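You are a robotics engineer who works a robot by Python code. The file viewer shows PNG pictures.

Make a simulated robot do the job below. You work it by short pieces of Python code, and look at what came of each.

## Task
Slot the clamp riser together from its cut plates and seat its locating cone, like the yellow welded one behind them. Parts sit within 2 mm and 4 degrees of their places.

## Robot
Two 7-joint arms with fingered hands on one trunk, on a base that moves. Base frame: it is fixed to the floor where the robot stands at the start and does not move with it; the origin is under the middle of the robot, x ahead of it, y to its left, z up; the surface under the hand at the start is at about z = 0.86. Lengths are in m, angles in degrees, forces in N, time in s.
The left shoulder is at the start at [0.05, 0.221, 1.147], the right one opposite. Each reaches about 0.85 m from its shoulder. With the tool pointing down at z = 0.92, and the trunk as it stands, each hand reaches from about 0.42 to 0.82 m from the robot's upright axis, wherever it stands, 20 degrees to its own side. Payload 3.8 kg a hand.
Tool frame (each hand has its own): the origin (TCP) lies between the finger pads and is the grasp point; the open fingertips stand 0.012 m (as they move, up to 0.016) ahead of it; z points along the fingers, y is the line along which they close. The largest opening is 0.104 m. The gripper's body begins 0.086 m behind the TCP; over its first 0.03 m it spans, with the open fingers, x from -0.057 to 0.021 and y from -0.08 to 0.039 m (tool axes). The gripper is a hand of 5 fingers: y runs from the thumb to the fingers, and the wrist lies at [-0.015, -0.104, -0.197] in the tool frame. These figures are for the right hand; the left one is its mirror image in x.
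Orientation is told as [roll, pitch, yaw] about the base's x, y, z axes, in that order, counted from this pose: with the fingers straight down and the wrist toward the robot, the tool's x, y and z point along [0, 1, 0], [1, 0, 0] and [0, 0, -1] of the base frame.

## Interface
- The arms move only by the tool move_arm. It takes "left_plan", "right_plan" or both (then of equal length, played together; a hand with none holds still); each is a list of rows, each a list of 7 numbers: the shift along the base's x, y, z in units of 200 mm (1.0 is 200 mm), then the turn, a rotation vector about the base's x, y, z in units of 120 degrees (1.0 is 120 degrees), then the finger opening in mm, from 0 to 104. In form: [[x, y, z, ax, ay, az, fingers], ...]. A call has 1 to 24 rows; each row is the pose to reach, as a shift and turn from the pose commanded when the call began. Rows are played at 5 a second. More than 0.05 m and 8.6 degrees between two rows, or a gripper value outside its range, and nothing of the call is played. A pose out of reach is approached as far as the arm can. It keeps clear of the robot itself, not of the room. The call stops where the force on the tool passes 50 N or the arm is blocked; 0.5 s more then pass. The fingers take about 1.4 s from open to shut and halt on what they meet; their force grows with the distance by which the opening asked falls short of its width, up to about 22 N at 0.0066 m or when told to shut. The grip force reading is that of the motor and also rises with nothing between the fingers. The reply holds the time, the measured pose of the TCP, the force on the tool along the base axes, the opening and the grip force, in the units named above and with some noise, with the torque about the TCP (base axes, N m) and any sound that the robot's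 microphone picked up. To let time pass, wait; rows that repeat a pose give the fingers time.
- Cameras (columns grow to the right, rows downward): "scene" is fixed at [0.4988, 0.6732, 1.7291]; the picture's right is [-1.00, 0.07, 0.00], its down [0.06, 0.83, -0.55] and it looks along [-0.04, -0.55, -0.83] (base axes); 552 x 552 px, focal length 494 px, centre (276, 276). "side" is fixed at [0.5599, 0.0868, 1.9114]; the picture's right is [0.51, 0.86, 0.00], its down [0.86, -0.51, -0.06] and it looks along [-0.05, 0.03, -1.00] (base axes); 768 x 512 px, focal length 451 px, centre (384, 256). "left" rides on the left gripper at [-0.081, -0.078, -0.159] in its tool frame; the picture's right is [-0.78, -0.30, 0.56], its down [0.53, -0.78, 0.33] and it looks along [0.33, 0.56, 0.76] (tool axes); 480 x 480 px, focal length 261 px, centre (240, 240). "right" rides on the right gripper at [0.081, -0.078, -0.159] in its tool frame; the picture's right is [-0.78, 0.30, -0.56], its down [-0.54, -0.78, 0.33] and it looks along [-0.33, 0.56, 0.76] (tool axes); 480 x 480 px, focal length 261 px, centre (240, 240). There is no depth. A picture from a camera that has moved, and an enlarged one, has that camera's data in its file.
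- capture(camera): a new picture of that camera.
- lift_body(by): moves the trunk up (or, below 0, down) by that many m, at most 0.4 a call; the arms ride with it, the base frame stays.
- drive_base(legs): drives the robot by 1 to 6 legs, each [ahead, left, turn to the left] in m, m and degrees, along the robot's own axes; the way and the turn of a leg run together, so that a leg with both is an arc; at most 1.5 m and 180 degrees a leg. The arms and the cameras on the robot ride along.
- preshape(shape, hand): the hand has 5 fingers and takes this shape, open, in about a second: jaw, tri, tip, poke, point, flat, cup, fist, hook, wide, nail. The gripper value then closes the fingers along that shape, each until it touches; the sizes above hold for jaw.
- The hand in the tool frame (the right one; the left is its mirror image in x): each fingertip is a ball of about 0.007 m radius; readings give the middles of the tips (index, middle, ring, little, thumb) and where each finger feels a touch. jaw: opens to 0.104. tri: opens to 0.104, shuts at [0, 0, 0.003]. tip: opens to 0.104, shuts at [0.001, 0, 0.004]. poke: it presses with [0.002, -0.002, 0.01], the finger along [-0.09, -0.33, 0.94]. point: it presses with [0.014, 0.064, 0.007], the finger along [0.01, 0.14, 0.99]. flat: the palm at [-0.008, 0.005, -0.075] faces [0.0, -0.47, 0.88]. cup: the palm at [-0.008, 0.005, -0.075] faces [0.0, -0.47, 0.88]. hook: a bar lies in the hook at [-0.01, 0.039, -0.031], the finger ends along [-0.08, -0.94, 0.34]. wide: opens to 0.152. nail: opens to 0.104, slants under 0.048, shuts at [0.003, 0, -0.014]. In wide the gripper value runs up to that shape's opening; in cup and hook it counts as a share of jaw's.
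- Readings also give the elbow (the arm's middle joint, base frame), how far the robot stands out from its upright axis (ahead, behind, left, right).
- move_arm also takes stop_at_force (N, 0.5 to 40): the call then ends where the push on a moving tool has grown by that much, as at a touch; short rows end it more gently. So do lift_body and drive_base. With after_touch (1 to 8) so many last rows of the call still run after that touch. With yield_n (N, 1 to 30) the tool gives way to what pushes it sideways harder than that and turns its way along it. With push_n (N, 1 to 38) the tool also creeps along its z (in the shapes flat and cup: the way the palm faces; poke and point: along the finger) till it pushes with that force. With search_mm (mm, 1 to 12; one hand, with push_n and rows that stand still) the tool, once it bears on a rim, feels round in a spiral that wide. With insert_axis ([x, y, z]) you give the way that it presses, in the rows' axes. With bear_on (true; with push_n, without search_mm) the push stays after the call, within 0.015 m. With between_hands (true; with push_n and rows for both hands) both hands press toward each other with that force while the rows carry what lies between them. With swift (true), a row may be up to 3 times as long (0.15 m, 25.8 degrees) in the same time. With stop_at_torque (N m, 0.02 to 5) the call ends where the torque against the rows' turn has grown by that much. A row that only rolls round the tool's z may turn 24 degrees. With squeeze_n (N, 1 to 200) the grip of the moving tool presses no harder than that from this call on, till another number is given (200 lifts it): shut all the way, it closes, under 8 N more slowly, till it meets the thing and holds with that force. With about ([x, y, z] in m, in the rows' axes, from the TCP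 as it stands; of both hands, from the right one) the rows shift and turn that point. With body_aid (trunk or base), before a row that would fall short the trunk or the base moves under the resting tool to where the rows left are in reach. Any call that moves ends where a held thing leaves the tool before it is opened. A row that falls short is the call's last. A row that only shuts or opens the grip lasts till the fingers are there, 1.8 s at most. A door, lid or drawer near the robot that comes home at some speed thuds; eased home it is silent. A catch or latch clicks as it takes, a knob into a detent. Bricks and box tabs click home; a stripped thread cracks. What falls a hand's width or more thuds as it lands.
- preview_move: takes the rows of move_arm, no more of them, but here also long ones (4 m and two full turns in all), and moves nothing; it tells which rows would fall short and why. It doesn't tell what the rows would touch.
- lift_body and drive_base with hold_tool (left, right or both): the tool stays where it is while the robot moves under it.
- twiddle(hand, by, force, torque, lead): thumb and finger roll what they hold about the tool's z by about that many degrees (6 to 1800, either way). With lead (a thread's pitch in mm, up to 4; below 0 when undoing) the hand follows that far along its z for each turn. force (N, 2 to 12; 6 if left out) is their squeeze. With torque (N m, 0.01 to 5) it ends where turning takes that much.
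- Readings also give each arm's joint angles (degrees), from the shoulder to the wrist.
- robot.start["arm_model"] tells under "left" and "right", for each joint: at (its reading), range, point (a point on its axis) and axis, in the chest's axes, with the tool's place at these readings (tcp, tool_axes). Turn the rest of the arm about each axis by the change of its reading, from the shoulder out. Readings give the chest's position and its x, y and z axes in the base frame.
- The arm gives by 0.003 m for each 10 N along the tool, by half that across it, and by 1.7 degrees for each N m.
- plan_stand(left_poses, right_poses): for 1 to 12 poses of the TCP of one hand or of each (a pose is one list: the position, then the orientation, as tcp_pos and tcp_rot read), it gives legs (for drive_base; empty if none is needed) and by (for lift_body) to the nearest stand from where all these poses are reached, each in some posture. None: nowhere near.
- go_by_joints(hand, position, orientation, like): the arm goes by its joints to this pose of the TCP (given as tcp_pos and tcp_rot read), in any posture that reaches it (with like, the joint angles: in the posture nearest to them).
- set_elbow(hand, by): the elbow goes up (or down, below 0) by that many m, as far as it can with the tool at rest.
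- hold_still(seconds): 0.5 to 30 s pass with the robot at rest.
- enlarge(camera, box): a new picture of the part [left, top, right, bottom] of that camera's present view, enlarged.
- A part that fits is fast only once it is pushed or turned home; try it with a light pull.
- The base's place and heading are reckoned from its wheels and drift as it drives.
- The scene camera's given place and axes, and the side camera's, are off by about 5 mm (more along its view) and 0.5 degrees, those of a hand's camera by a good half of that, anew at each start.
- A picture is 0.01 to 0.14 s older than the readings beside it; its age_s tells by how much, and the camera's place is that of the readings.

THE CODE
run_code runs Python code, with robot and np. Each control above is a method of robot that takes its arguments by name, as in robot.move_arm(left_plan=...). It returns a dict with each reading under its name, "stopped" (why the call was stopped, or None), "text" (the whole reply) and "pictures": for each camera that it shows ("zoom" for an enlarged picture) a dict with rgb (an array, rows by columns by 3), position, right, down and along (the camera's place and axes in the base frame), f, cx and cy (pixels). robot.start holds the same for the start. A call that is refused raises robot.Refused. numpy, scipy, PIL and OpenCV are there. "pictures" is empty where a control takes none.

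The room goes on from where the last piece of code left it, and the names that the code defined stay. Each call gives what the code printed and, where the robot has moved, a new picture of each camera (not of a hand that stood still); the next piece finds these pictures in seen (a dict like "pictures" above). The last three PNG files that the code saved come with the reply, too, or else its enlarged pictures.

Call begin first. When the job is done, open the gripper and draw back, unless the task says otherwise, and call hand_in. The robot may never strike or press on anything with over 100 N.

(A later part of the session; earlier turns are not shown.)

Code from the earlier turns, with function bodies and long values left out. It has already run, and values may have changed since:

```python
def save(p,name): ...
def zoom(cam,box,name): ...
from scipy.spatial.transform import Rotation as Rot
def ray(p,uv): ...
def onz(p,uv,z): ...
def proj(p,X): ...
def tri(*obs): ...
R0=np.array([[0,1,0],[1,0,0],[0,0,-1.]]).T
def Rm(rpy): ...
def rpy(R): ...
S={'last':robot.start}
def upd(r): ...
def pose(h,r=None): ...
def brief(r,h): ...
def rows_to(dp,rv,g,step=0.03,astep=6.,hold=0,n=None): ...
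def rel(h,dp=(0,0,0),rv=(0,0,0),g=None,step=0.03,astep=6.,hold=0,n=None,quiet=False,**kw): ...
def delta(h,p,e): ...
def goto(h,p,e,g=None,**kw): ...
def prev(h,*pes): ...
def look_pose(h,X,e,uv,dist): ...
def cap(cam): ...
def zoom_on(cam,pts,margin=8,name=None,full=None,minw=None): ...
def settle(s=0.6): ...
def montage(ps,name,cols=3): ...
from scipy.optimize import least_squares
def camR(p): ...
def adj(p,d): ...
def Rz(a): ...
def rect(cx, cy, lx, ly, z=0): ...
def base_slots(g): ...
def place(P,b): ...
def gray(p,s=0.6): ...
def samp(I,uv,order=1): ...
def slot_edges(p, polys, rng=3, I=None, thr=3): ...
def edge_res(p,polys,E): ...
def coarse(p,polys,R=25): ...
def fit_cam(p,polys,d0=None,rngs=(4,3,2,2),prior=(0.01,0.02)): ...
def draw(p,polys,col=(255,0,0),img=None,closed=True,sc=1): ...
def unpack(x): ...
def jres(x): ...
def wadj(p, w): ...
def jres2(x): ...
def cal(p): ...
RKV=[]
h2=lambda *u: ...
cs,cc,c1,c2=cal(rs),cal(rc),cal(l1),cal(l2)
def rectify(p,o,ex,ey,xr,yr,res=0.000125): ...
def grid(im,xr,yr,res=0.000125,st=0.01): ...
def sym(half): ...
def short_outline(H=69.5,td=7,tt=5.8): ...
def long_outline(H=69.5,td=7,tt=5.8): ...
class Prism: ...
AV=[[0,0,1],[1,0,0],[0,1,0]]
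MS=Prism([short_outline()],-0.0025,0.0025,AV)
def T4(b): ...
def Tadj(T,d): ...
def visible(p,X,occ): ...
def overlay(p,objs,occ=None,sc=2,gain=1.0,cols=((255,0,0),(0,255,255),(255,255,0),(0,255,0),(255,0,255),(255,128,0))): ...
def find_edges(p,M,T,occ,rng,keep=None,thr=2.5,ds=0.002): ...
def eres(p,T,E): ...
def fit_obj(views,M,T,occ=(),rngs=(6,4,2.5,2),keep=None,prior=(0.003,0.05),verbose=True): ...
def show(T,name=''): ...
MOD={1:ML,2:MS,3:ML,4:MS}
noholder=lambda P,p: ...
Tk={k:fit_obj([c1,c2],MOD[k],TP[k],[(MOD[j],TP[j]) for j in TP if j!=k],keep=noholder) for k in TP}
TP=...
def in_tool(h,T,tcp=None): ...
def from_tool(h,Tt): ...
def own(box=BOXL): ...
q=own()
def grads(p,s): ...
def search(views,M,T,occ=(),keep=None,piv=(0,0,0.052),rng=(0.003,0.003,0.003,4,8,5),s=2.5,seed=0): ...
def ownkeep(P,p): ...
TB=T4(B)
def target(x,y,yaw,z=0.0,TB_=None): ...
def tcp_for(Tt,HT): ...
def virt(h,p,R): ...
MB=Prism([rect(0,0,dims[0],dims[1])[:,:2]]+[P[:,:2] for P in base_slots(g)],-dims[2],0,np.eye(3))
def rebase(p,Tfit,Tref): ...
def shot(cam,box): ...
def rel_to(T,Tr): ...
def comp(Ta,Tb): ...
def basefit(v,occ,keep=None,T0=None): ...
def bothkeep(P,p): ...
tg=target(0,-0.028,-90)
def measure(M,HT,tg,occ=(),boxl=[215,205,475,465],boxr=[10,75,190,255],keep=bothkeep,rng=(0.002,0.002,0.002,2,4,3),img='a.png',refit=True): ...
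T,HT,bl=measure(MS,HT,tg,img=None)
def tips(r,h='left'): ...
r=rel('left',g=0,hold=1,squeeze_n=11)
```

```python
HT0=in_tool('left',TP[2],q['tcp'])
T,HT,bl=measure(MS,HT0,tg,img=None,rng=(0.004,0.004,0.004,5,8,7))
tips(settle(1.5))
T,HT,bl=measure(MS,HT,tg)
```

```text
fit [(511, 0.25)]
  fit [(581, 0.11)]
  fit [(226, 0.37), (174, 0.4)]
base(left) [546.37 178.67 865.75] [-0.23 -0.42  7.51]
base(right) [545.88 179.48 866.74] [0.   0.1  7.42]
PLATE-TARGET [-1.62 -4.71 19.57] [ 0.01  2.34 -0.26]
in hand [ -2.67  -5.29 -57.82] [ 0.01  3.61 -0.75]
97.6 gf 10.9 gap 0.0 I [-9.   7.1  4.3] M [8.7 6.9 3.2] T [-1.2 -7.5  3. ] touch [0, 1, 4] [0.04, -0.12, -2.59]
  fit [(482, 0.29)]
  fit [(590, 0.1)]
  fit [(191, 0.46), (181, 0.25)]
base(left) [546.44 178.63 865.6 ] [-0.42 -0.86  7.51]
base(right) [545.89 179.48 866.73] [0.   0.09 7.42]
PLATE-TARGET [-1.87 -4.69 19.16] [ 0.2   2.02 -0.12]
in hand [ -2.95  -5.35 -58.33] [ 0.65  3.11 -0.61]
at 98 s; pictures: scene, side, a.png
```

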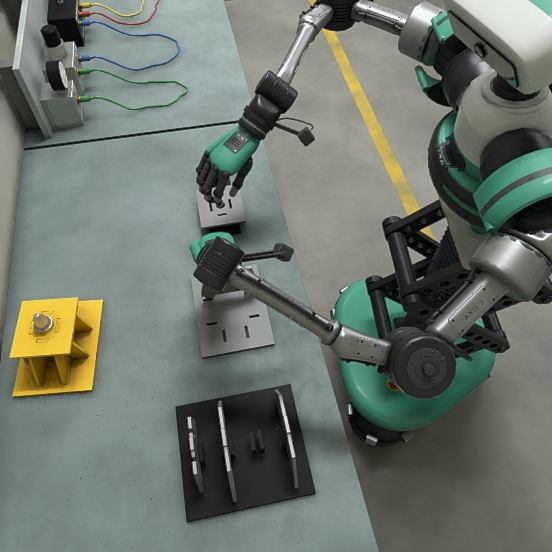

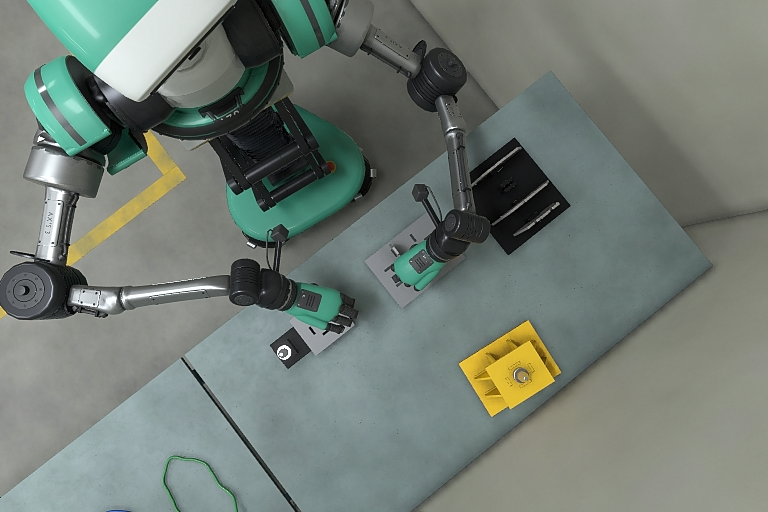

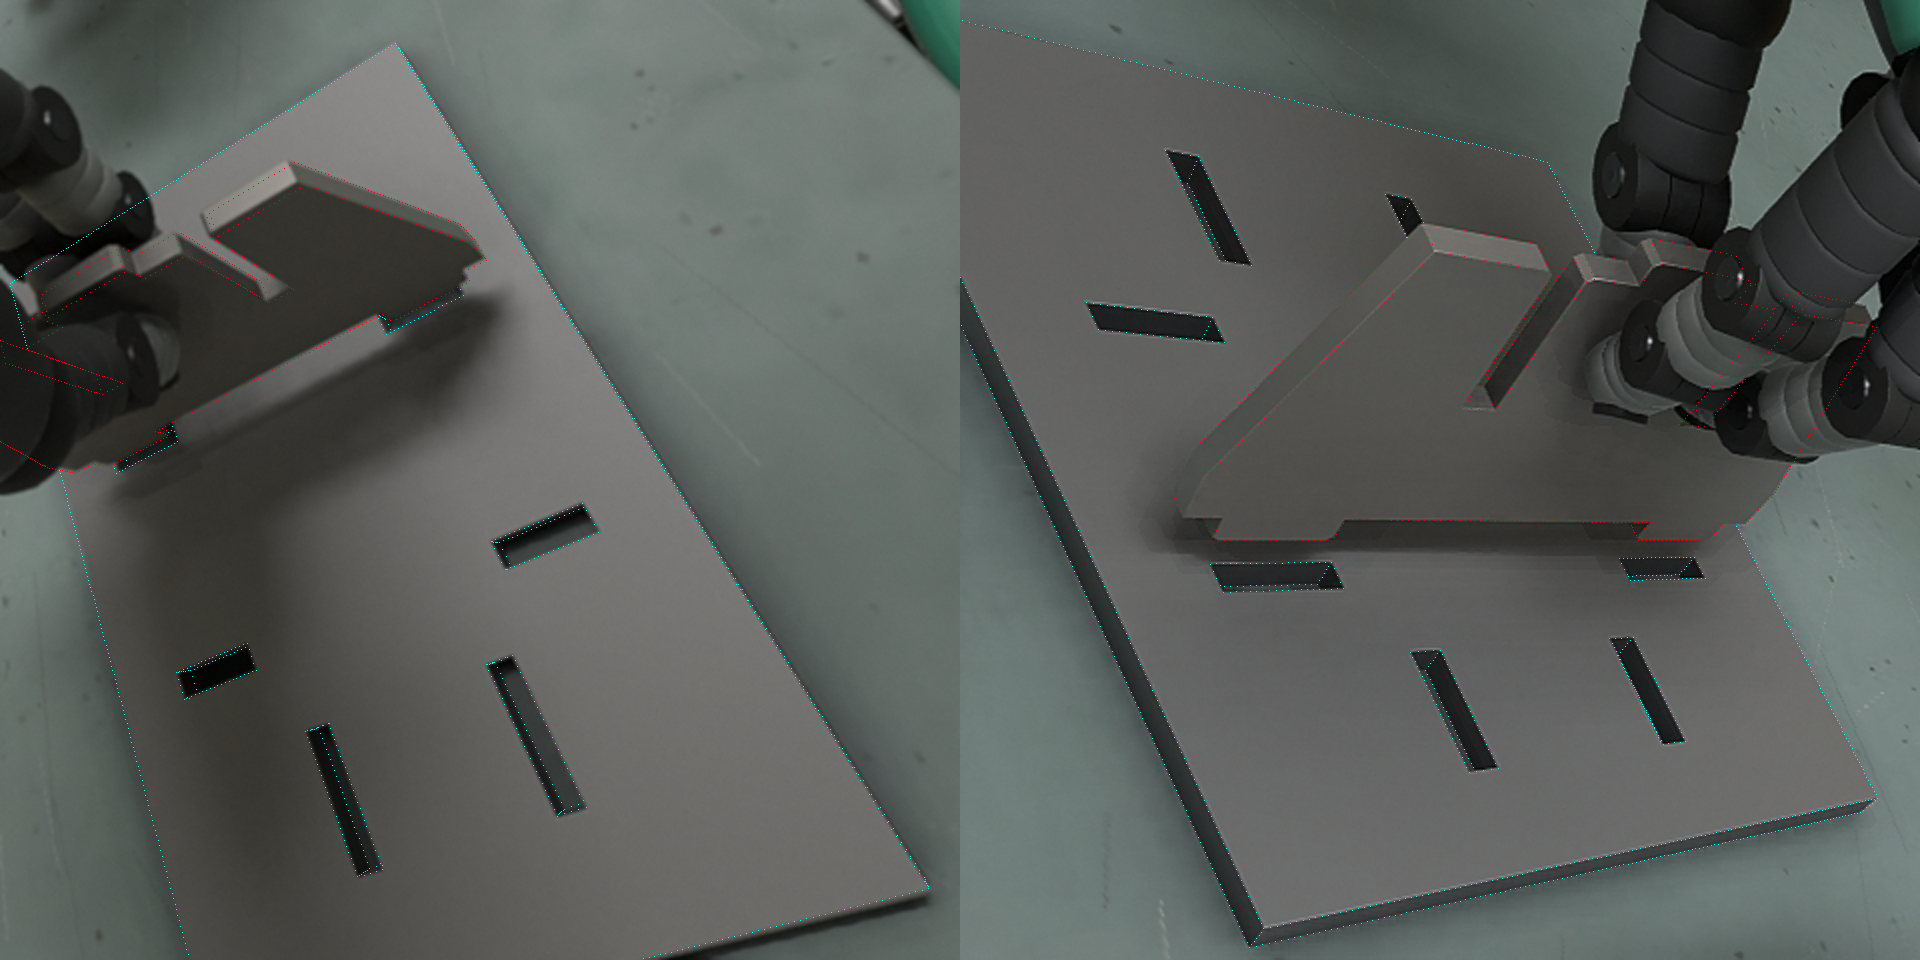

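```python
topkeep=lambda P,p:P[:,2]>-1e-5
def joint(vs,bs,M,T,occ,keep,rngs=(3,2,1.5),fixed=()):
    # vs: calibrated views, bs: base pose as each view sees it; T: plate pose in the TB world
    n=len(vs);x=np.zeros(6+6*n)
    for i,b in enumerate(bs):
        R,t=rel_to(b,TB);x[6+6*i:12+6*i]=np.r_[t,0,0,Rot.from_matrix(R).as_rotvec()[2]]
    W=lambda x,i:rebase(vs[i],Tadj(TB,x[6+6*i:12+6*i]),TB)
    for rng in rngs:
        Tc=Tadj(T,x[:6]);Es=[]
        for i in range(n):
            v=W(x,i)
            Es.append((find_edges(v,MB,TB,[(M,Tc)]+list(occ),rng,topkeep),find_edges(v,M,Tc,list(occ)+[(MB,TB)],rng,keep)))
            if '_I' in v:vs[i]['_I']=v['_I']
        def f(x):
            o=[x[:6]/np.r_[[0.005]*3,[0.1]*3]]
            for i in range(n):
                v=W(x,i)
                for e in(eres(v,TB,Es[i][0]),eres(v,Tadj(T,x[:6]),Es[i][1])):
                    o.append(np.sign(e)*0.5*np.sqrt(np.log1p((e/0.5)**2)))
                o.append(x[6+6*i:12+6*i]/np.r_[[0.002]*3,0.001,0.001,0.005])
            return np.concatenate(o)
        x=least_squares(f,x,x_scale=np.r_[[1e-3]*3,[1e-2]*3,[1e-3]*(6*n)],max_nfev=15).x
    T2=Tadj(T,x[:6]);ws=[W(x,i) for i in range(n)]
    print('  joint',[(len(E[1]),round(float(np.median(abs(eres(v,TB,E[0])))),2),round(float(np.median(abs(eres(v,T2,E[1])))),2)) for v,E in zip(ws,Es)])
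    return T2,ws,[Tadj(TB,x[6+6*i:12+6*i]) for i in range(n)]
def basefit(v,occ,T0=None):
    T0=T0 or TB
    T=search([v],MB,T0,occ,topkeep,piv=(0,0,0),rng=(0.003,0.003,0.002,0.05,0.05,0.6),s=2)
    return fit_obj([v],MB,T,occ,rngs=(3,2),keep=topkeep,prior=(0.002,0.002,0.002,0.0003,0.0003,0.01),verbose=False)
def measure(M,HT,tg,occ=(),boxl=[215,205,475,465],boxr=[10,75,190,255],keep=bothkeep,rng=(0.002,0.002,0.002,2,4,3),img='a.png'):
    Tp=from_tool('left',HT)
    vs=[shot('left',boxl),shot('right',boxr)]
    bs=[basefit(v,[(M,Tp)]+list(occ)) for v in vs]
    ws=[rebase(v,b,TB) for v,b in zip(vs,bs)]
    T=search(ws,M,comp(TB,rel_to(Tp,bs[0])),list(occ)+[(MB,TB)],keep=keep,rng=rng)
    T,ws,bs=joint(vs,bs,M,T,occ,keep)
    show(bs[0],'base(left)');show(bs[1],'base(right)');show(rel_to(T,tg),'PLATE-TARGET')
    if img:montage([overlay(v,[(M,T),(MB,TB)]+list(occ)) for v in ws],img,2)
    HT2=in_tool('left',comp(bs[0],rel_to(T,TB)));show((R0@HT2[0],R0@HT2[1]),'in hand')
    S['views']=ws
    return T,HT2,bs[0]
T,HT,bl=measure(MS,HT,tg,img=None)
def aim(tg,z,HT,bl,dx=0,dy=0):
    Tt=comp(bl,rel_to(comp(tg,(np.eye(3),np.array([dx,dy,z]))),TB));return tcp_for(Tt,HT)
p,R=aim(tg,0.012,HT,bl);print(p,rpy(R))
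r=goto('left',p,R,n=4,hold=3);tips(r)
T,HT,bl=measure(MS,HT,tg)
```

```text
joint [(223, 0.11, 0.29), (182, 0.09, 0.29)]
base(left) [546.21 178.72 866.09] [0.01 0.02 7.5 ]
base(right) [546.03 179.65 866.52] [0.03 0.03 7.43]
PLATE-TARGET [-1.72 -4.76 19.49] [ 0.31  2.11 -0.28]
in hand [ -2.75  -5.35 -57.64] [-0.13  3.62 -0.8 ]
[0.555  0.1526 0.9358] [  0.0607  -3.6068 -81.7024]
left t 99.1 pos [0.5553, 0.1528, 0.9359] rot [-0.1, -3.5, -81.4] F [-0.3, 0.3, -3.4] T [0.04, -0.02, 0.05] gap 0.0 gf 11.2 stopped None
99.1 gf 11.2 gap 0.0 I [-9.   7.1  4.3] M [8.7 6.9 3.2] T [-1.2 -7.5  3. ] touch [0, 1, 4] [0.28, 0.08, -2.91]
  joint [(227, 0.11, 0.29), (172, 0.1, 0.25)]
base(left) [546.8  179.   867.37] [-0.01  0.03  7.45]
base(right) [546.02 179.68 866.6 ] [0.04 0.02 7.44]
PLATE-TARGET [-0.69  0.59 10.44] [-0.13  0.27 -0.06]
in hand [ -3.41  -4.34 -57.99] [-0.14  3.76 -1.21]
at 99 s; pictures: scene, left, side, a.png
```

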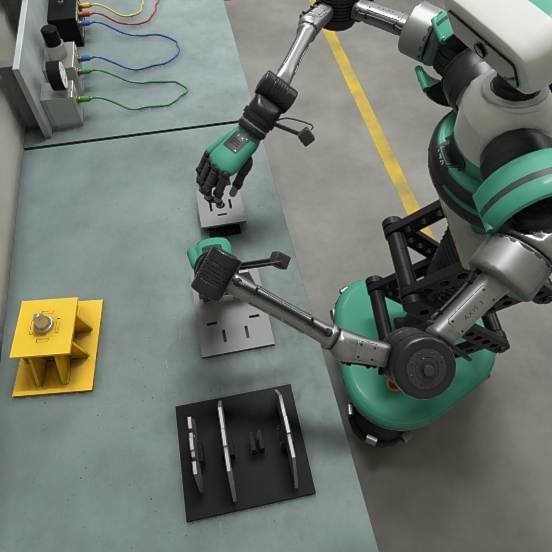

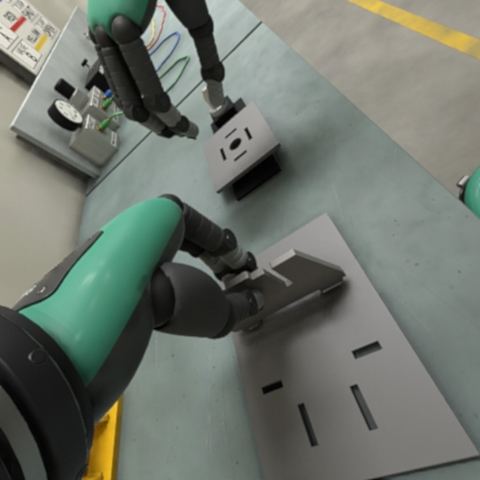

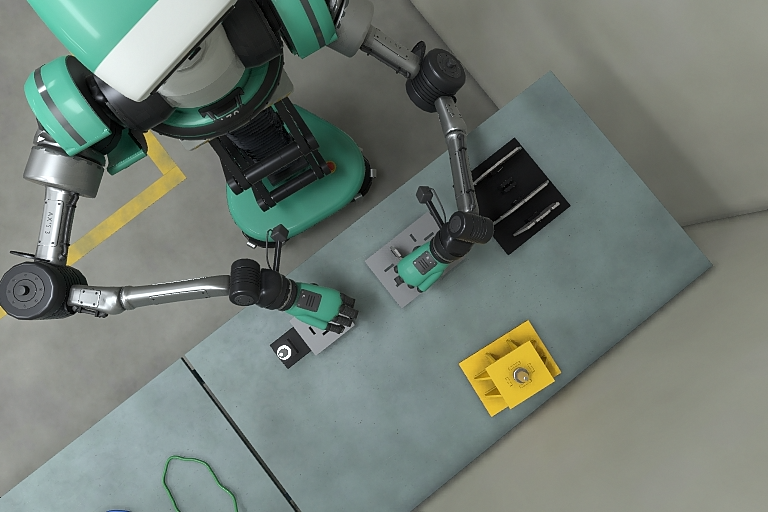

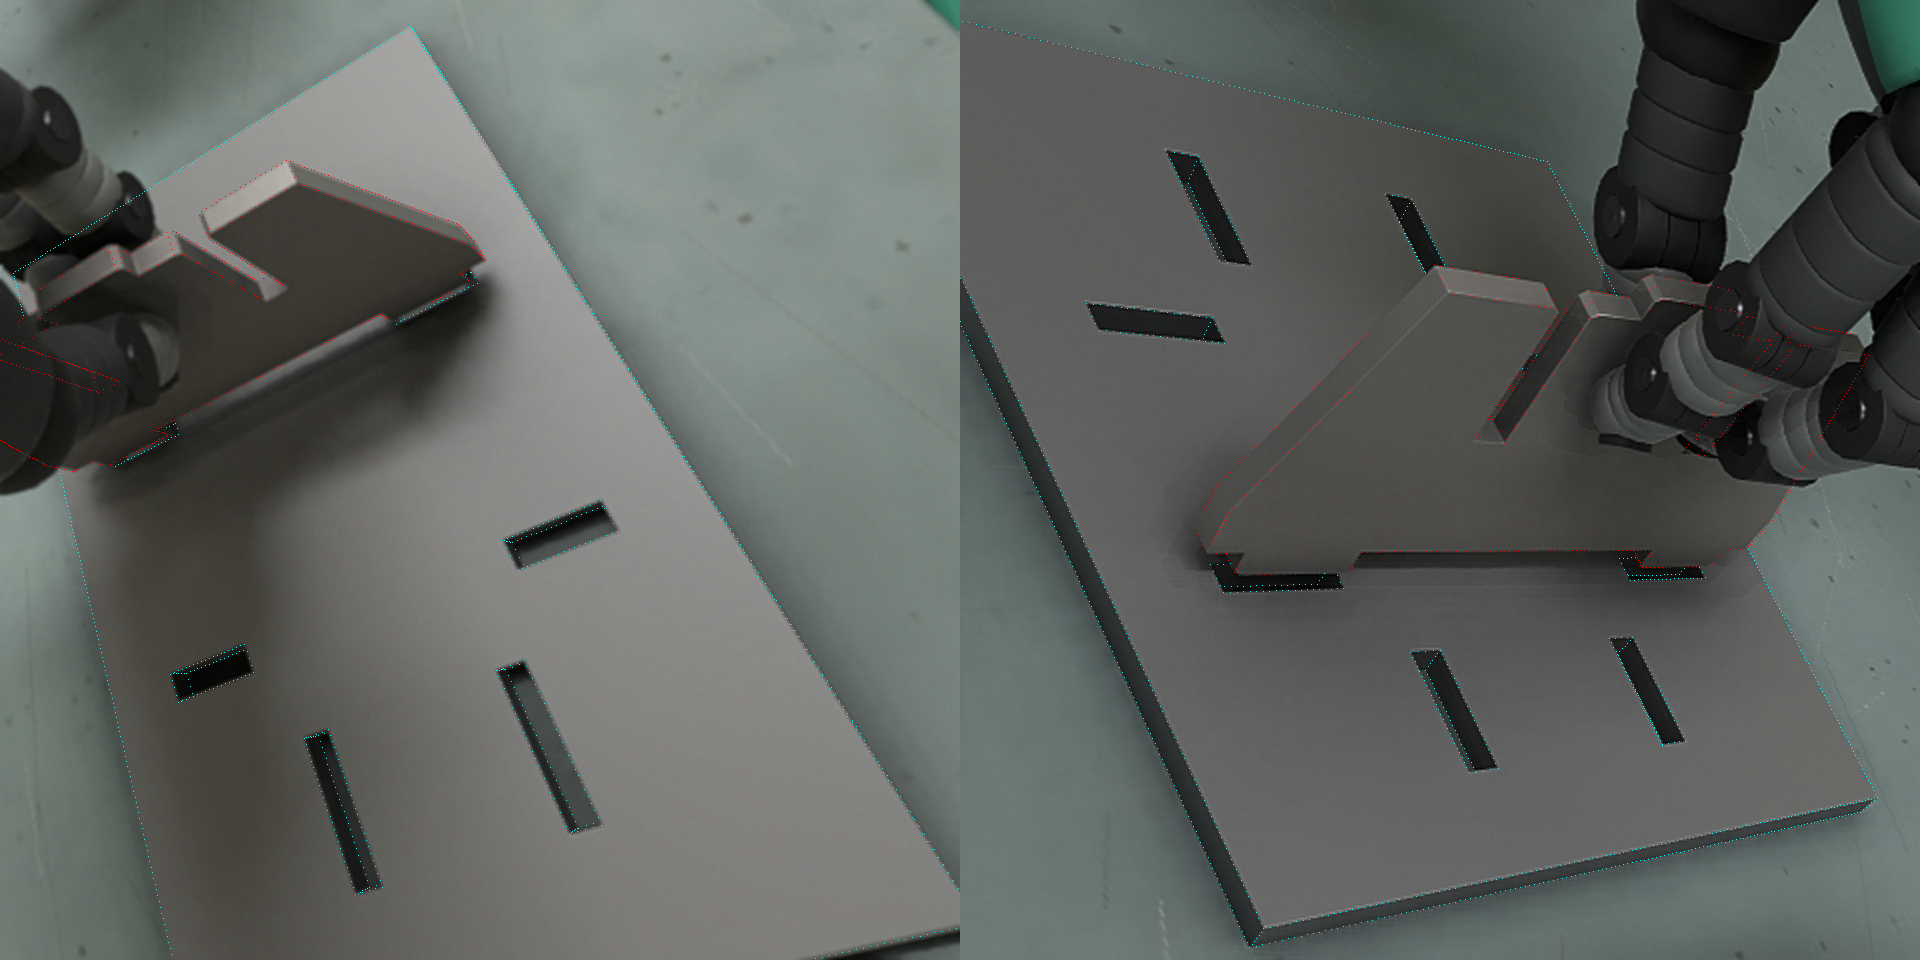

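```python
def short_o(q):
    H,td,tt,wb,ws,hv,tw,ttw,nw,nd,th=q
    return sym([(42-tw,0),(42-tw,-td+1),(43-tw,-td),(41+tw,-td),(42+tw,-td+1),(42+tw,0),(wb,0),(wb,hv),(ws,H),(23+nw,H),(22+nw,H-1),(22+nw,nd),(22-nw,nd),(22-nw,H-1),(21-nw,H),(ttw,H),(ttw,H+tt-1),(ttw-1,H+tt)])
def long_o(q):
    H,td,tt,wb,ws,hv,tw,ttw,nw,nd,th=q
    return sym([(27-nw,0),(28-nw,1),(28-nw,nd),(28+nw,nd),(28+nw,1),(29+nw,0),(59-tw,0),(59-tw,-td+1),(60-tw,-td),(58+tw,-td),(59+tw,-td+1),(59+tw,0),(wb,0),(wb,hv),(ws,H),(ttw,H),(ttw,H+tt-1),(ttw-1,H+tt)])
def bary(O,P):
    A=O;Bb=np.roll(O,-1,0);d=Bb-A;t=np.clip(((P[:,None,1:3]-A)*d).sum(2)/(d*d).sum(1),0,1)
    j=np.linalg.norm(A+t[...,None]*d-P[:,None,1:3],axis=2).argmin(1);return j,t[np.arange(len(P)),j]
def fit_dims(fo,q0,items):
    q0=np.array(q0,float);q=q0.copy();Ts=[it[1] for it in items]
    for rng in(3,2.5,2):
        O=fo(q);M=Prism([O],-q[10]/2e3,q[10]/2e3,AV);Es=[find_edges(v,M,T,occ,rng,keep) for (v,_,occ,keep),T in zip(items,Ts)];Bs=[bary(O,E[:,:3]) for E in Es];th=q[10]
        def f(x):
            O2=fo(x[:11]);O3=np.roll(O2,-1,0);o=[(x[:11]-q0)/1.0]
            for i,(E,(j,t)) in enumerate(zip(Es,Bs)):
                E=E.copy();E[:,1:3]=O2[j]*(1-t[:,None])+O3[j]*t[:,None];E[:,0]*=x[10]/th;d=x[11+6*i:17+6*i]
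                e=eres(items[i][0],Tadj(Ts[i],d),E);o+=[np.sign(e)*0.5*np.sqrt(np.log1p((e/0.5)**2)),d/np.r_[[0.002]*3,[0.01]*3]]
            return np.concatenate(o)
        x=least_squares(f,np.r_[q,np.zeros(6*len(items))],x_scale=np.r_[np.ones(11),np.ones(6*len(items))*1e-3],max_nfev=10).x
        q=x[:11];Ts=[Tadj(T,x[11+6*i:17+6*i]) for i,T in enumerate(Ts)];print(q.round(2))
    return q
def rack_items(ks):
    it=[]
    for k in ks:
        occ=[(MOD[j],TP[j]) for j in TP if j!=k]
        for v in [c1,c2,cal(RKV[0]),cal(RKV[1]),cal(RKV[2])]:
            if v is c1 and k==4:continue
            T=fit_obj([v],MOD[k],Tk[k] if v in([c1,c2] if False else []) or v is c1 or v is c2 else TP[k],occ,keep=noholder,verbose=False);it.append((v,T,occ,noholder))
    return it
QS=fit_dims(short_o,[69.5,7,5.8,58,44,12,10,9.8,2.9,34.5,5],rack_items([2,4])+[(S['views'][1],T,[(MB,TB)],bothkeep),(S['views'][0],T,[(MB,TB)],bothkeep)])
QL=fit_dims(long_o,[69.5,7,5.8,82,50,12,13,14,2.9,35,5],rack_items([1,3]))
```

```text
[69.48  6.89  5.97 57.99 43.95 11.45 10.03  9.9   3.   34.28  5.15]
[69.49  6.88  5.97 58.   43.96 11.38 10.03  9.88  3.01 34.21  5.17]
[69.53  6.89  5.97 58.01 43.96 11.32 10.04  9.88  3.02 34.2   5.17]
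[69.79  6.8   5.99 82.08 49.97 11.7  13.06 13.95  2.81 35.37  5.12]
[70.    6.84  6.01 82.1  49.93 11.71 13.06 13.94  2.82 35.5   5.12]
[70.11  6.85  6.02 82.12 49.92 11.73 13.06 13.91  2.81 35.56  5.13]
at 99 s; pictures: none, as the robot has not moved
```

```python
MS=Prism([short_o([69.7,6.9,6,58,44,11.5,10,9.9,2.95,34.4,5.1])],-0.00255,0.00255,AV)
ML=Prism([long_o([69.9,6.9,6,82,50,11.7,13,13.95,2.85,35.4,5.1])],-0.00255,0.00255,AV)
MOD={1:ML,2:MS,3:ML,4:MS}
r=settle(0.5);brief(r,'left')
T,HT,bl=measure(MS,HT,tg,img=None)
def closeup(v,cam,box,objs,sc=2,gain=1.3):
    z=shot(cam,box)
    for k in('position','right','down','along'):z[k]=v[k]
    return overlay(z,objs,sc=sc,gain=gain)
ws=S['views']
montage([closeup(ws[0],'left',[225,235,355,365],[(MS,T),(MB,TB)]),closeup(ws[1],'right',[48,110,158,220],[(MS,T),(MB,TB)])],'a.png',2)
```

```text
left t 99.6 pos [0.5553, 0.1528, 0.936] rot [-0.1, -3.5, -81.4] F [0.3, 0.9, -2.1] T [-0.02, -0.01, -0.01] gap 0.0 gf 11.0 stopped None
  joint [(219, 0.11, 0.32), (168, 0.1, 0.35)]
base(left) [546.79 178.96 867.28] [-0.03  0.03  7.45]
base(right) [546.04 179.72 866.57] [0.06 0.01 7.45]
PLATE-TARGET [-0.74  0.66 10.51] [-0.08  0.26 -0.  ]
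in hand [ -3.42  -4.29 -58.1 ] [-0.07  3.73 -1.15]
at 100 s; pictures: scene, side, a.png
```

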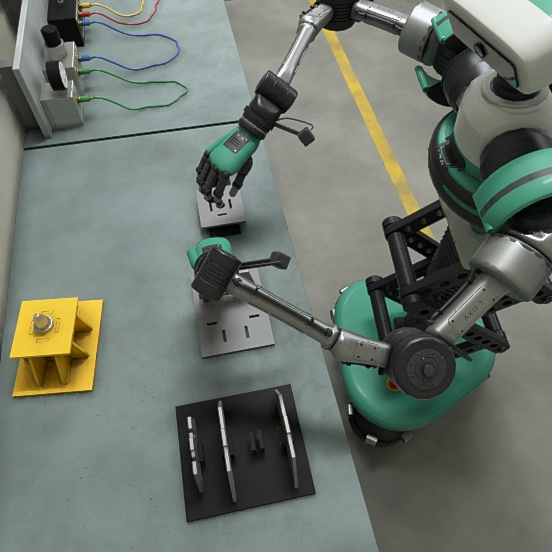

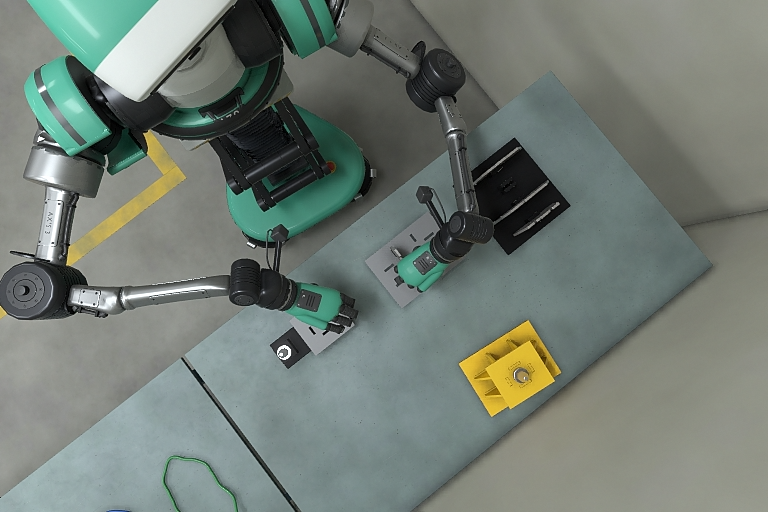

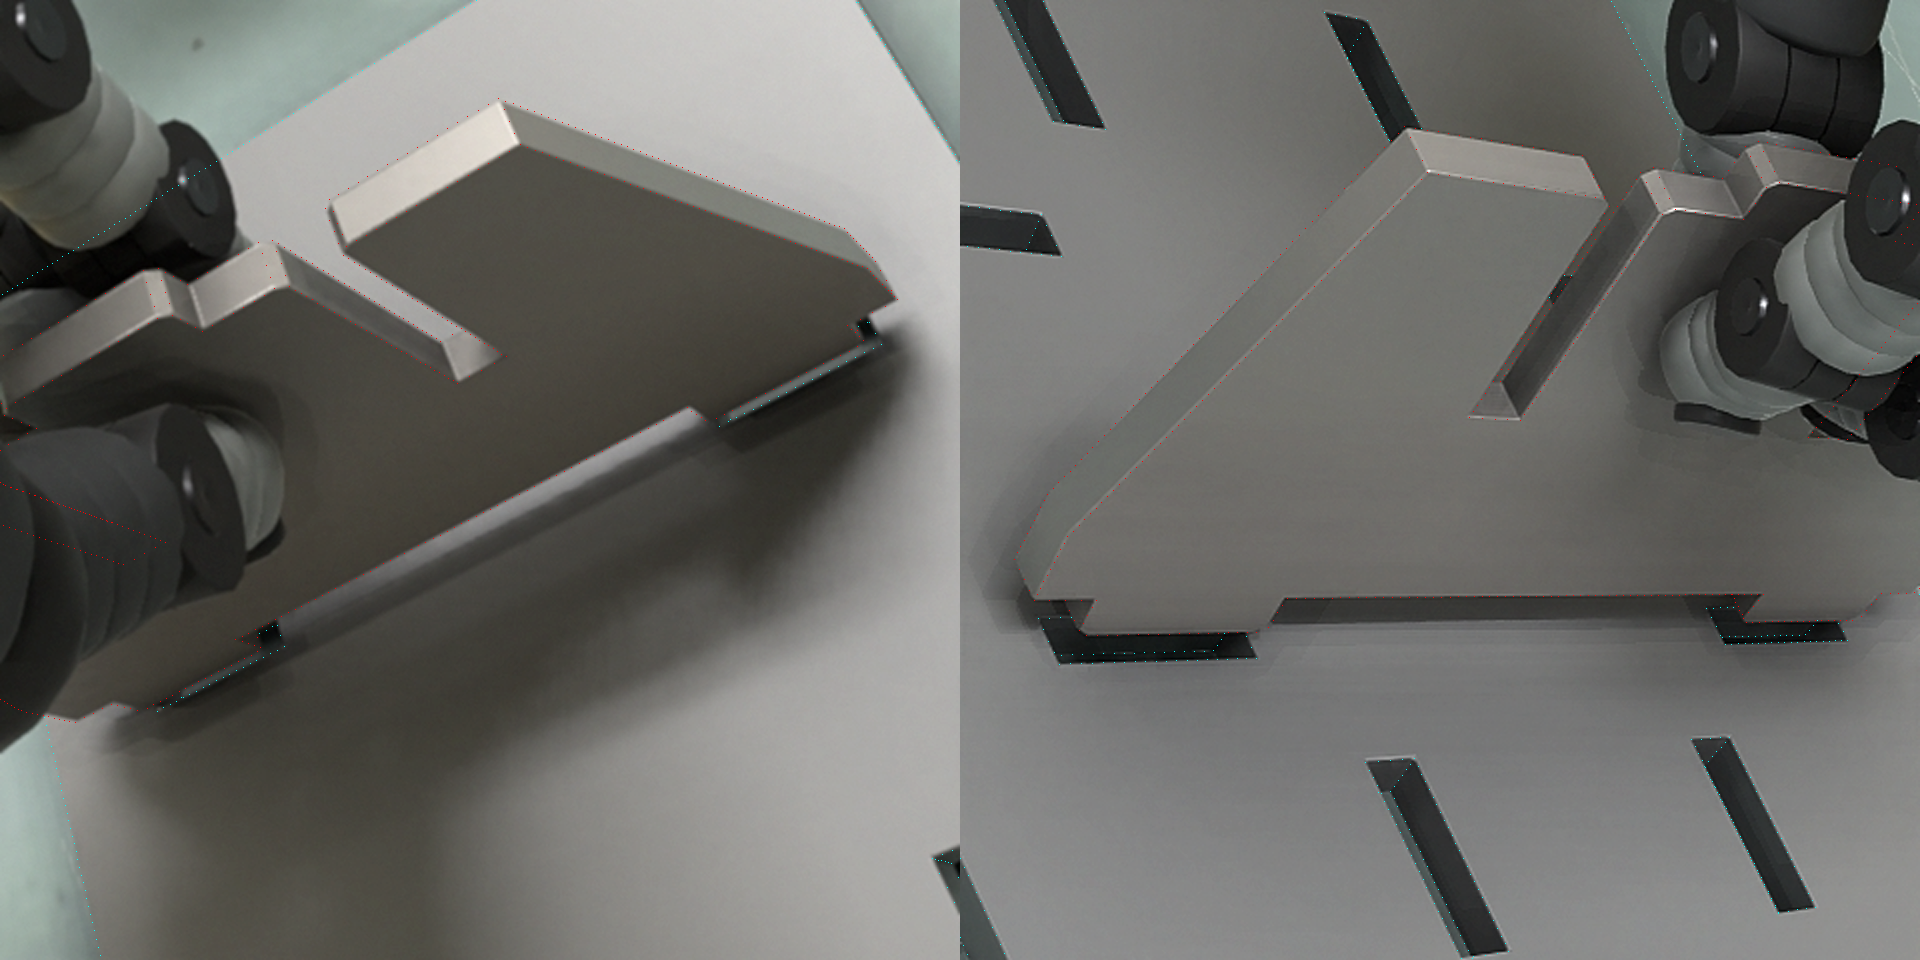

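```python
def nudge(T,tg,z,rot=False,h='left',gain=1.0,**kw):
    Tt=comp(tg,(np.eye(3),np.array([0,0,z])))
    dp=Tt[1]-T[1];rv=np.zeros(3)
    e=tg[0].T@dp;e[:2]*=gain;dp=tg[0]@e
    if rot:
        Rr=Tt[0]@T[0].T;rv=Rot.from_matrix(Rr).as_rotvec(degrees=True)
        if rot=='yaw':rv[:2]=0;Rr=Rot.from_rotvec(rv,degrees=True).as_matrix()
        arm=pose(h)[0]-T[1];dp=dp+Rr@arm-arm
    kw.setdefault('n',3);kw.setdefault('hold',3)
    print('nudge',dp*1000,rv)
    return rel(h,dp,rv,**kw)
r=nudge(T,tg,0.008);settle(0.5)
T,HT,bl=measure(MS,HT,tg,img=None,rng=(0.0015,0.0015,0.0015,1,2,2))
```

```text
nudge [-0.5543 -0.8161 -2.5144] [0. 0. 0.]
left t 100.9 pos [0.553, 0.1523, 0.9317] rot [-0.1, -3.5, -81.4] F [0.8, 0.0, -1.9] T [0.0, 0.0, 0.01] gap 0.0 gf 11.2 stopped None
  joint [(202, 0.1, 0.33), (168, 0.09, 0.27)]
base(left) [546.44 178.2  868.19] [-0.   -0.01  7.38]
base(right) [546.01 179.63 866.64] [0.04 0.03 7.44]
PLATE-TARGET [-1.41 -0.94  7.62] [-0.59  0.89 -2.76]
in hand [ -3.34  -4.04 -55.8 ] [-0.72  4.39 -3.99]
at 101 s; pictures: scene, side, 182_zoom.png, 183_zoom.png
```

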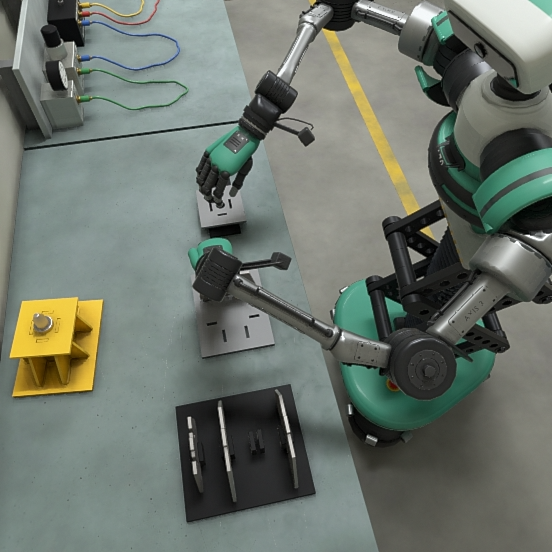

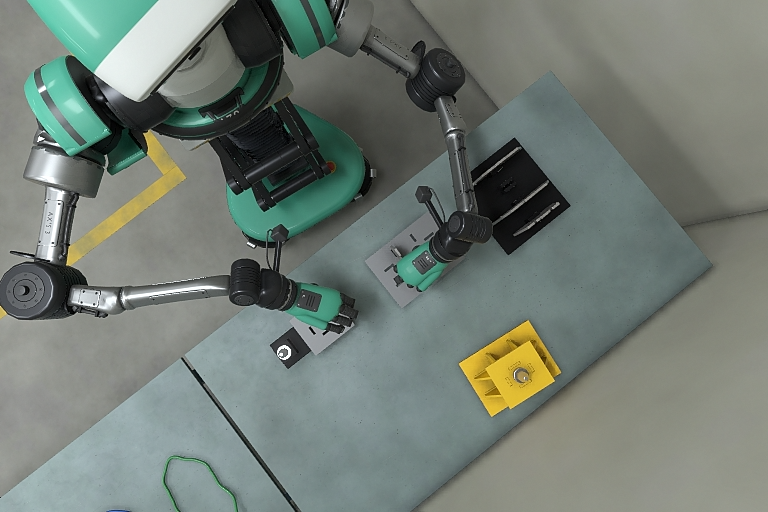

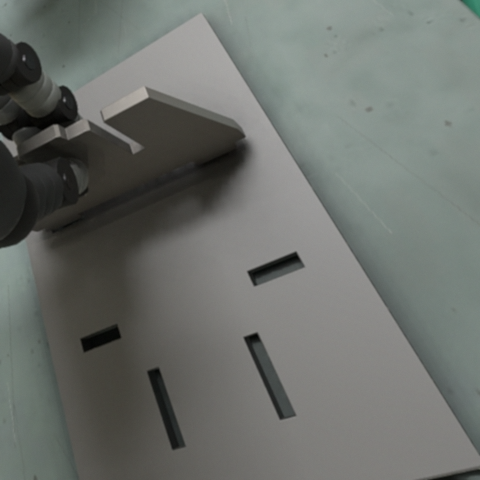

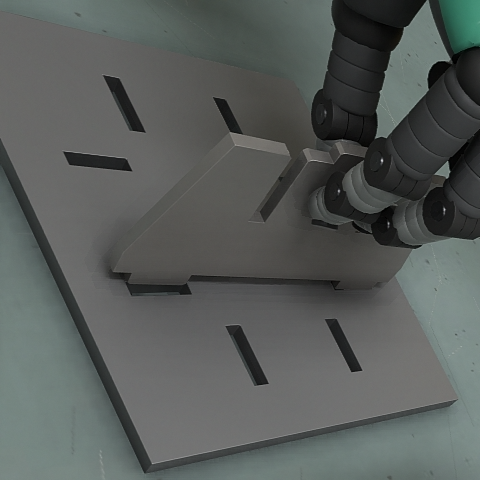

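```python
tips(S['last']);r=settle(1.0);tips(r);brief(r,'left');print(r['left_touch'])
T,HT,bl=measure(MS,HT,tg,img=None,rng=(0.0015,0.0015,0.0015,1,2,3))
ws=S['views']
montage([closeup(ws[0],'left',[225,235,355,365],[(MS,T),(MB,TB)]),closeup(ws[1],'right',[48,110,168,230],[(MS,T),(MB,TB)])],'a.png',2)
```

```text
101.4 gf 11.2 gap 0.0 I [-9.2  6.3  3.8] M [8.7 6.9 3.2] T [ 0.6 -8.2  2.6] touch [0, 1, 4] [0.0, 0.03, -3.24]
102.4 gf 10.8 gap 0.0 I [-9.2  6.3  3.8] M [8.7 8.2 4.3] T [ 1.5 -7.   3.6] touch [0, 1, 4] [-0.31, -0.11, -2.45]
left t 102.4 pos [0.553, 0.1524, 0.9317] rot [-0.1, -3.5, -81.4] F [0.4, 0.3, -1.5] T [0.01, -0.02, 0.0] gap 0.0 gf 10.8 stopped None
[[-0.0093, 0.0009, 0.0034], [0.0094, 0.0029, 0.0045], None, None, [0.0003, -0.0034, 0.0041]]
  joint [(207, 0.11, 0.4), (166, 0.09, 0.23)]
base(left) [546.42 178.21 868.17] [ 0.01 -0.02  7.37]
base(right) [546.   179.64 866.65] [0.02 0.03 7.43]
PLATE-TARGET [-0.66  0.19  7.43] [-0.05  0.02 -5.16]
in hand [ -2.59  -2.95 -56.05] [-0.33  3.52 -6.39]
at 102 s; pictures: scene, side, a.png
```

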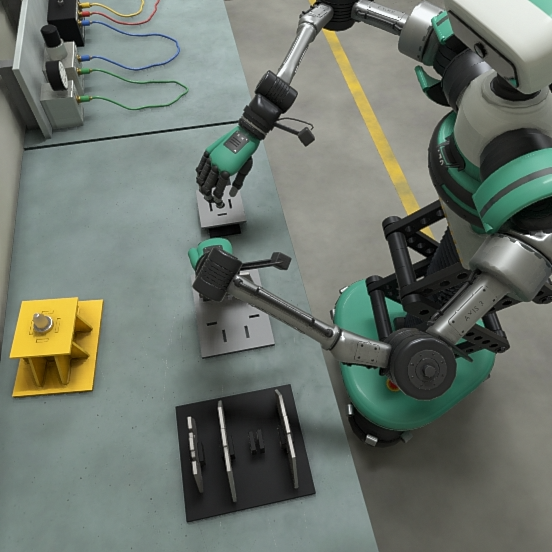

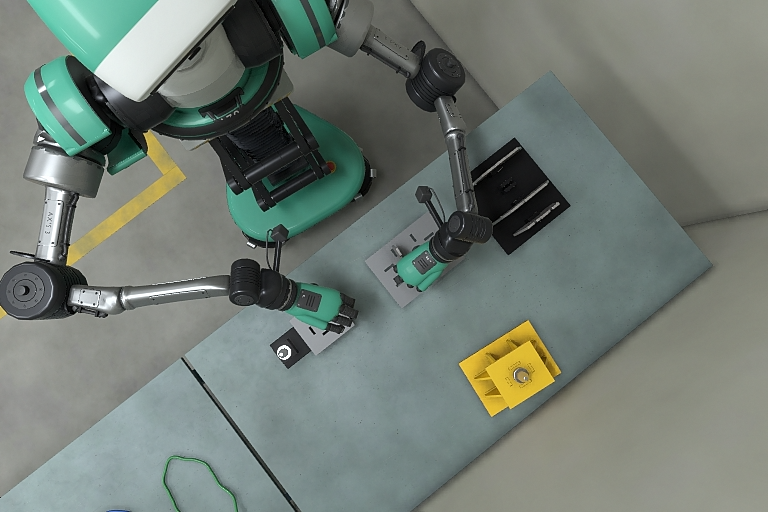

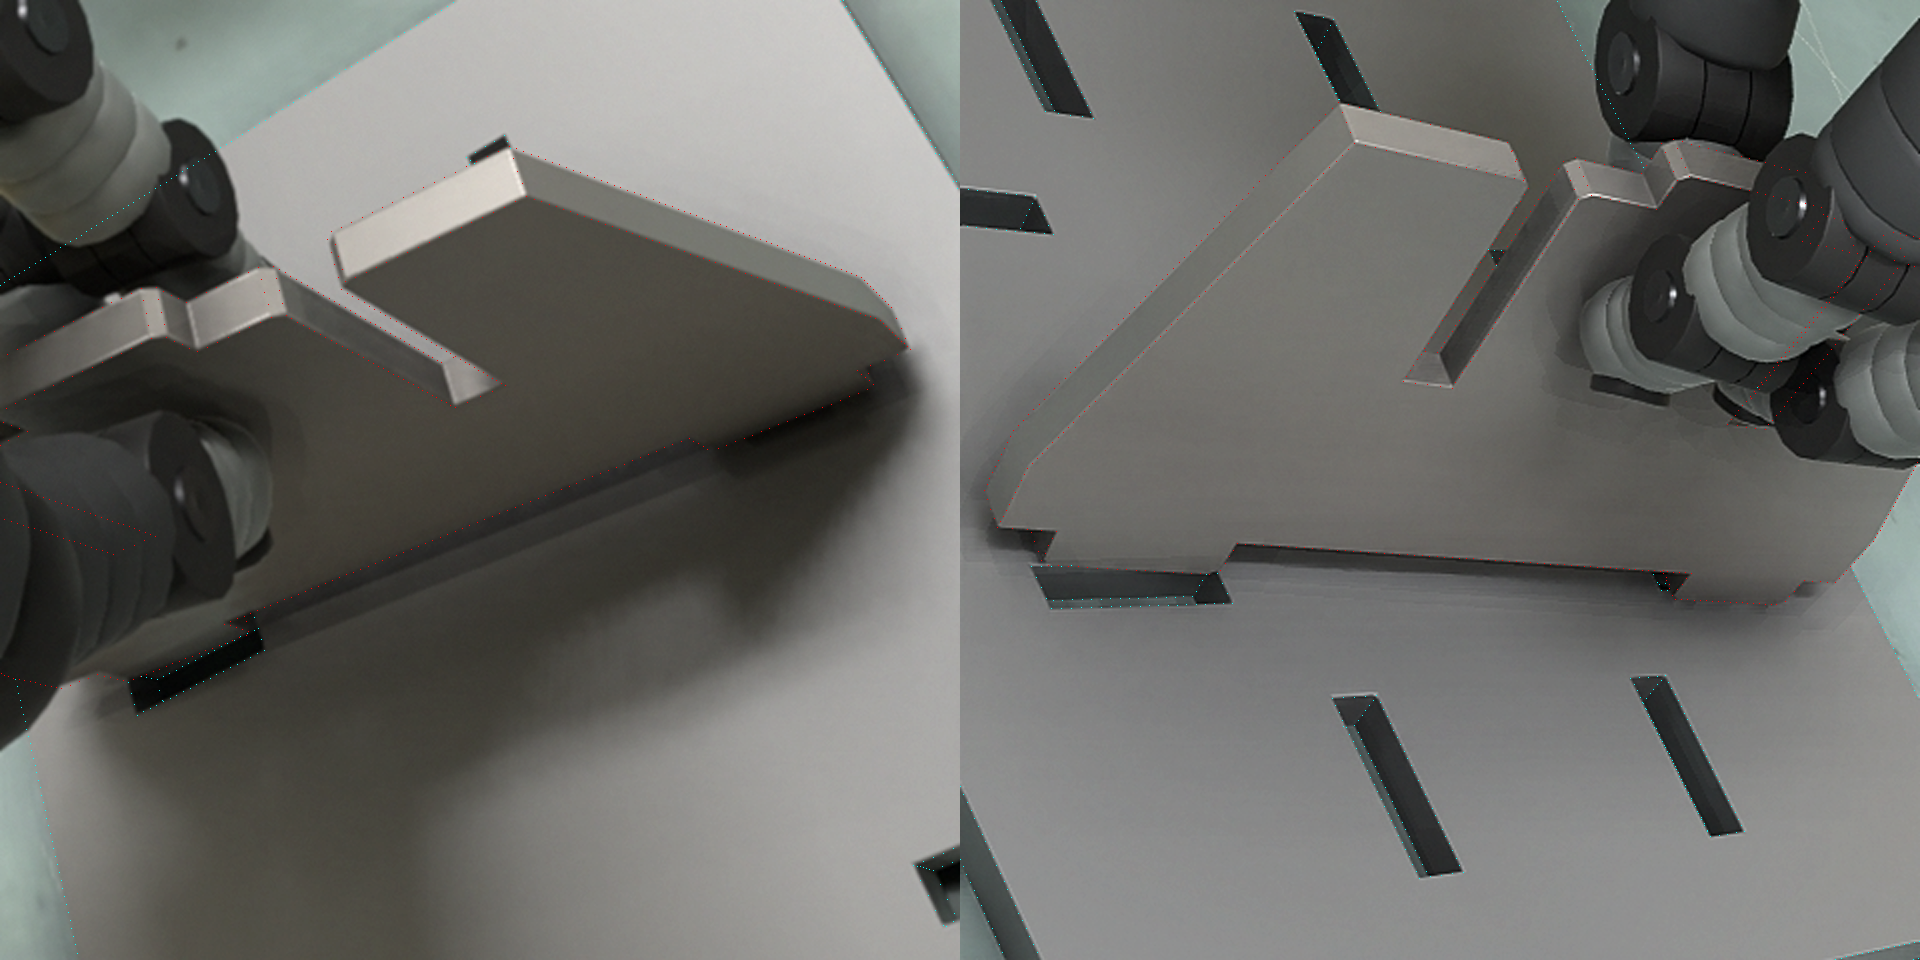

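```python
r=rel('left',[0,0,0.003],n=2,hold=1,squeeze_n=9);tips(r)
def watch(n,dt=0.5):
    global HT
    for i in range(n):
        r=settle(dt);tips(r)
        v=own([225,220,365,360]);T=search([v],MOD[CUR],from_tool('left',HT),keep=ownkeep,rng=(0.002,0.002,0.002,2,3,5));T=fit_obj([v],MOD[CUR],T,keep=ownkeep,rngs=(3,2),verbose=False)
        HT=in_tool('left',T);show((R0@HT[0],R0@HT[1]),'      in hand')
CUR=2
watch(6)
```

```text
left t 103.1 pos [0.5528, 0.1522, 0.9345] rot [-0.1, -3.5, -81.4] F [-0.5, -0.5, -3.2] T [0.01, 0.02, 0.01] gap 0.0 gf 9.9 stopped None
103.1 gf 9.9 gap 0.0 I [-9.2  6.3  3.8] M [8.7 8.2 4.3] T [ 0.2 -8.7  2.5] touch [0, 1, 4] None
103.6 gf 9.1 gap 0.0 I [-8.9  6.   3.7] M [8.7 8.2 4.3] T [-0.6 -8.1  3.4] touch [0, 1, 4] [0.07, 0.12, -2.75]
      in hand [ -3.19  -2.52 -58.98] [-0.85  3.08 -3.62]
104.1 gf 9.1 gap 0.0 I [-8.9  6.   3.7] M [8.7 8.2 4.3] T [-0.6 -8.1  3.4] touch [0, 1, 4] [0.22, 0.07, -2.92]
      in hand [ -3.23  -2.59 -58.91] [-0.84  3.06 -4.  ]
104.6 gf 9.1 gap 0.0 I [-8.9  6.   3.7] M [8.7 8.2 4.3] T [-0.6 -8.1  3.4] touch [0, 1, 4] [0.29, -0.26, -2.89]
      in hand [ -3.21  -2.62 -58.91] [-0.85  3.06 -4.01]
105.2 gf 9.4 gap 0.0 I [-8.9  6.   3.7] M [8.7 8.2 4.3] T [-0.6 -8.1  3.4] touch [0, 1, 4] [0.42, 0.09, -3.09]
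      in hand [ -3.22  -2.62 -58.89] [-0.83  3.05 -4.  ]
105.7 gf 9.1 gap 0.0 I [-8.9  6.   3.7] M [8.7 8.2 4.3] T [-0.6 -8.1  3.4] touch [0, 1, 4] [-0.22, 0.13, -2.68]
      in hand [ -3.21  -2.62 -58.93] [-0.85  3.06 -4.  ]
106.2 gf 8.7 gap 0.0 I [-8.3  7.1  3.6] M [8.6 7.7 4.4] T [-0.9 -8.1  2.9] touch [0, 1, 4] [-0.22, -0.22, -2.97]
      in hand [ -3.12  -1.74 -58.79] [0.93 3.32 0.62]
at 106 s; pictures: scene, side, 199_zoom.png, 201_zoom.png, 203_zoom.png
```

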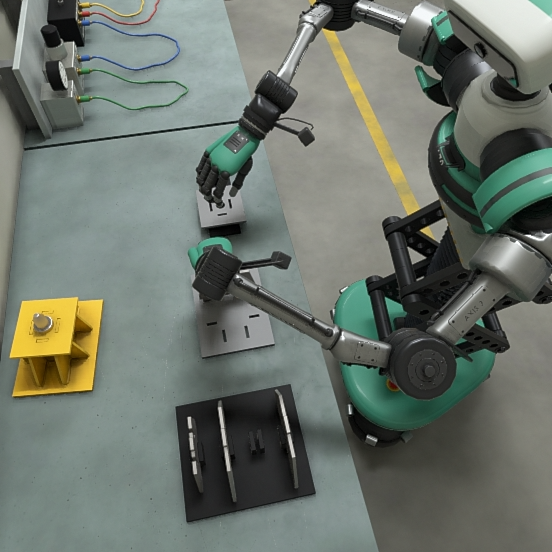

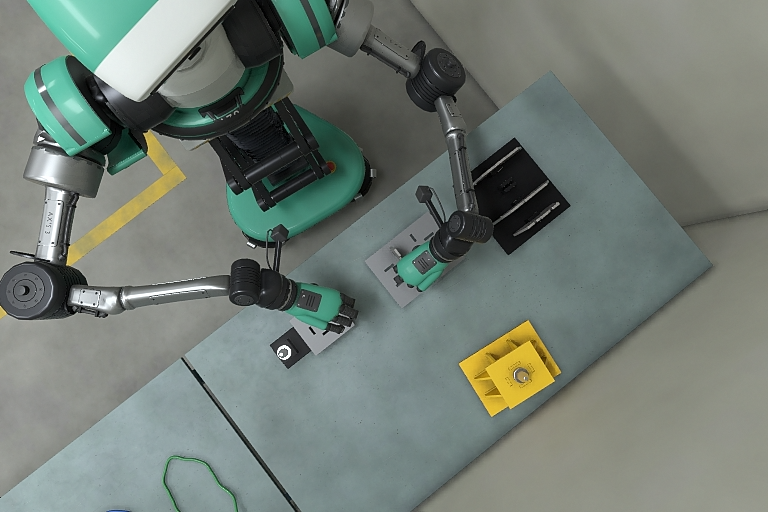

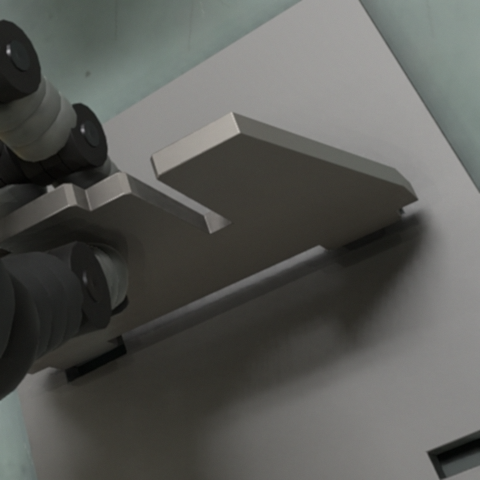

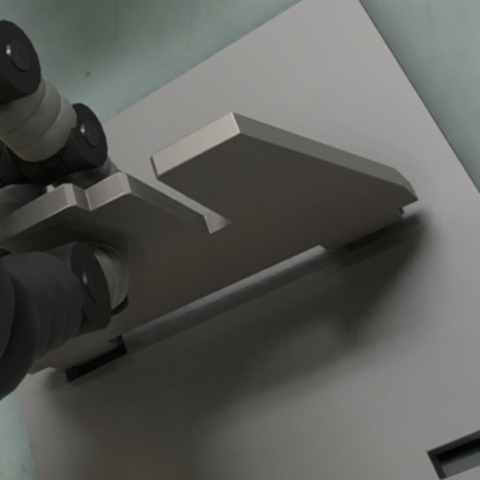

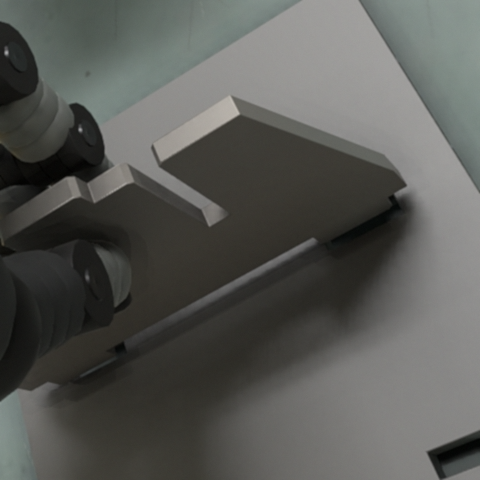

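```python
def tabs(T,tg,L=0.042):
    R,t=rel_to(T,tg);a=R@[0,-L,-0.0069]+t;b=R@[0,L,-0.0069]+t
    a[1]+=L;b[1]-=L;print('   tabs near',(a*1000).round(2),'far',(b*1000).round(2));return a,b
r=settle(0.5);tips(r)
T,HT,bl=measure(MS,HT,tg,img='a.png',rng=(0.0015,0.0015,0.002,2,2,4));tabs(T,tg)
```

```text
106.7 gf 9.8 gap 0.0 I [-8.3  7.1  3.6] M [8.6 7.7 4.4] T [-0.9 -8.1  2.9] touch [0, 1, 4] [0.25, -0.24, -2.95]
  joint [(230, 0.08, 0.38), (173, 0.1, 0.25)]
base(left) [546.61 179.62 866.45] [-0.01  0.02  7.48]
base(right) [546.02 179.69 866.61] [0.04 0.02 7.44]
PLATE-TARGET [-0.08  0.58  9.91] [ 0.93 -0.15  2.34]
in hand [ -3.56  -1.9  -58.02] [1.09 3.33 1.23]
   tabs near [1.65 0.73 2.33] far [-1.79  0.65  3.7 ]
at 107 s; pictures: scene, side, a.png
```

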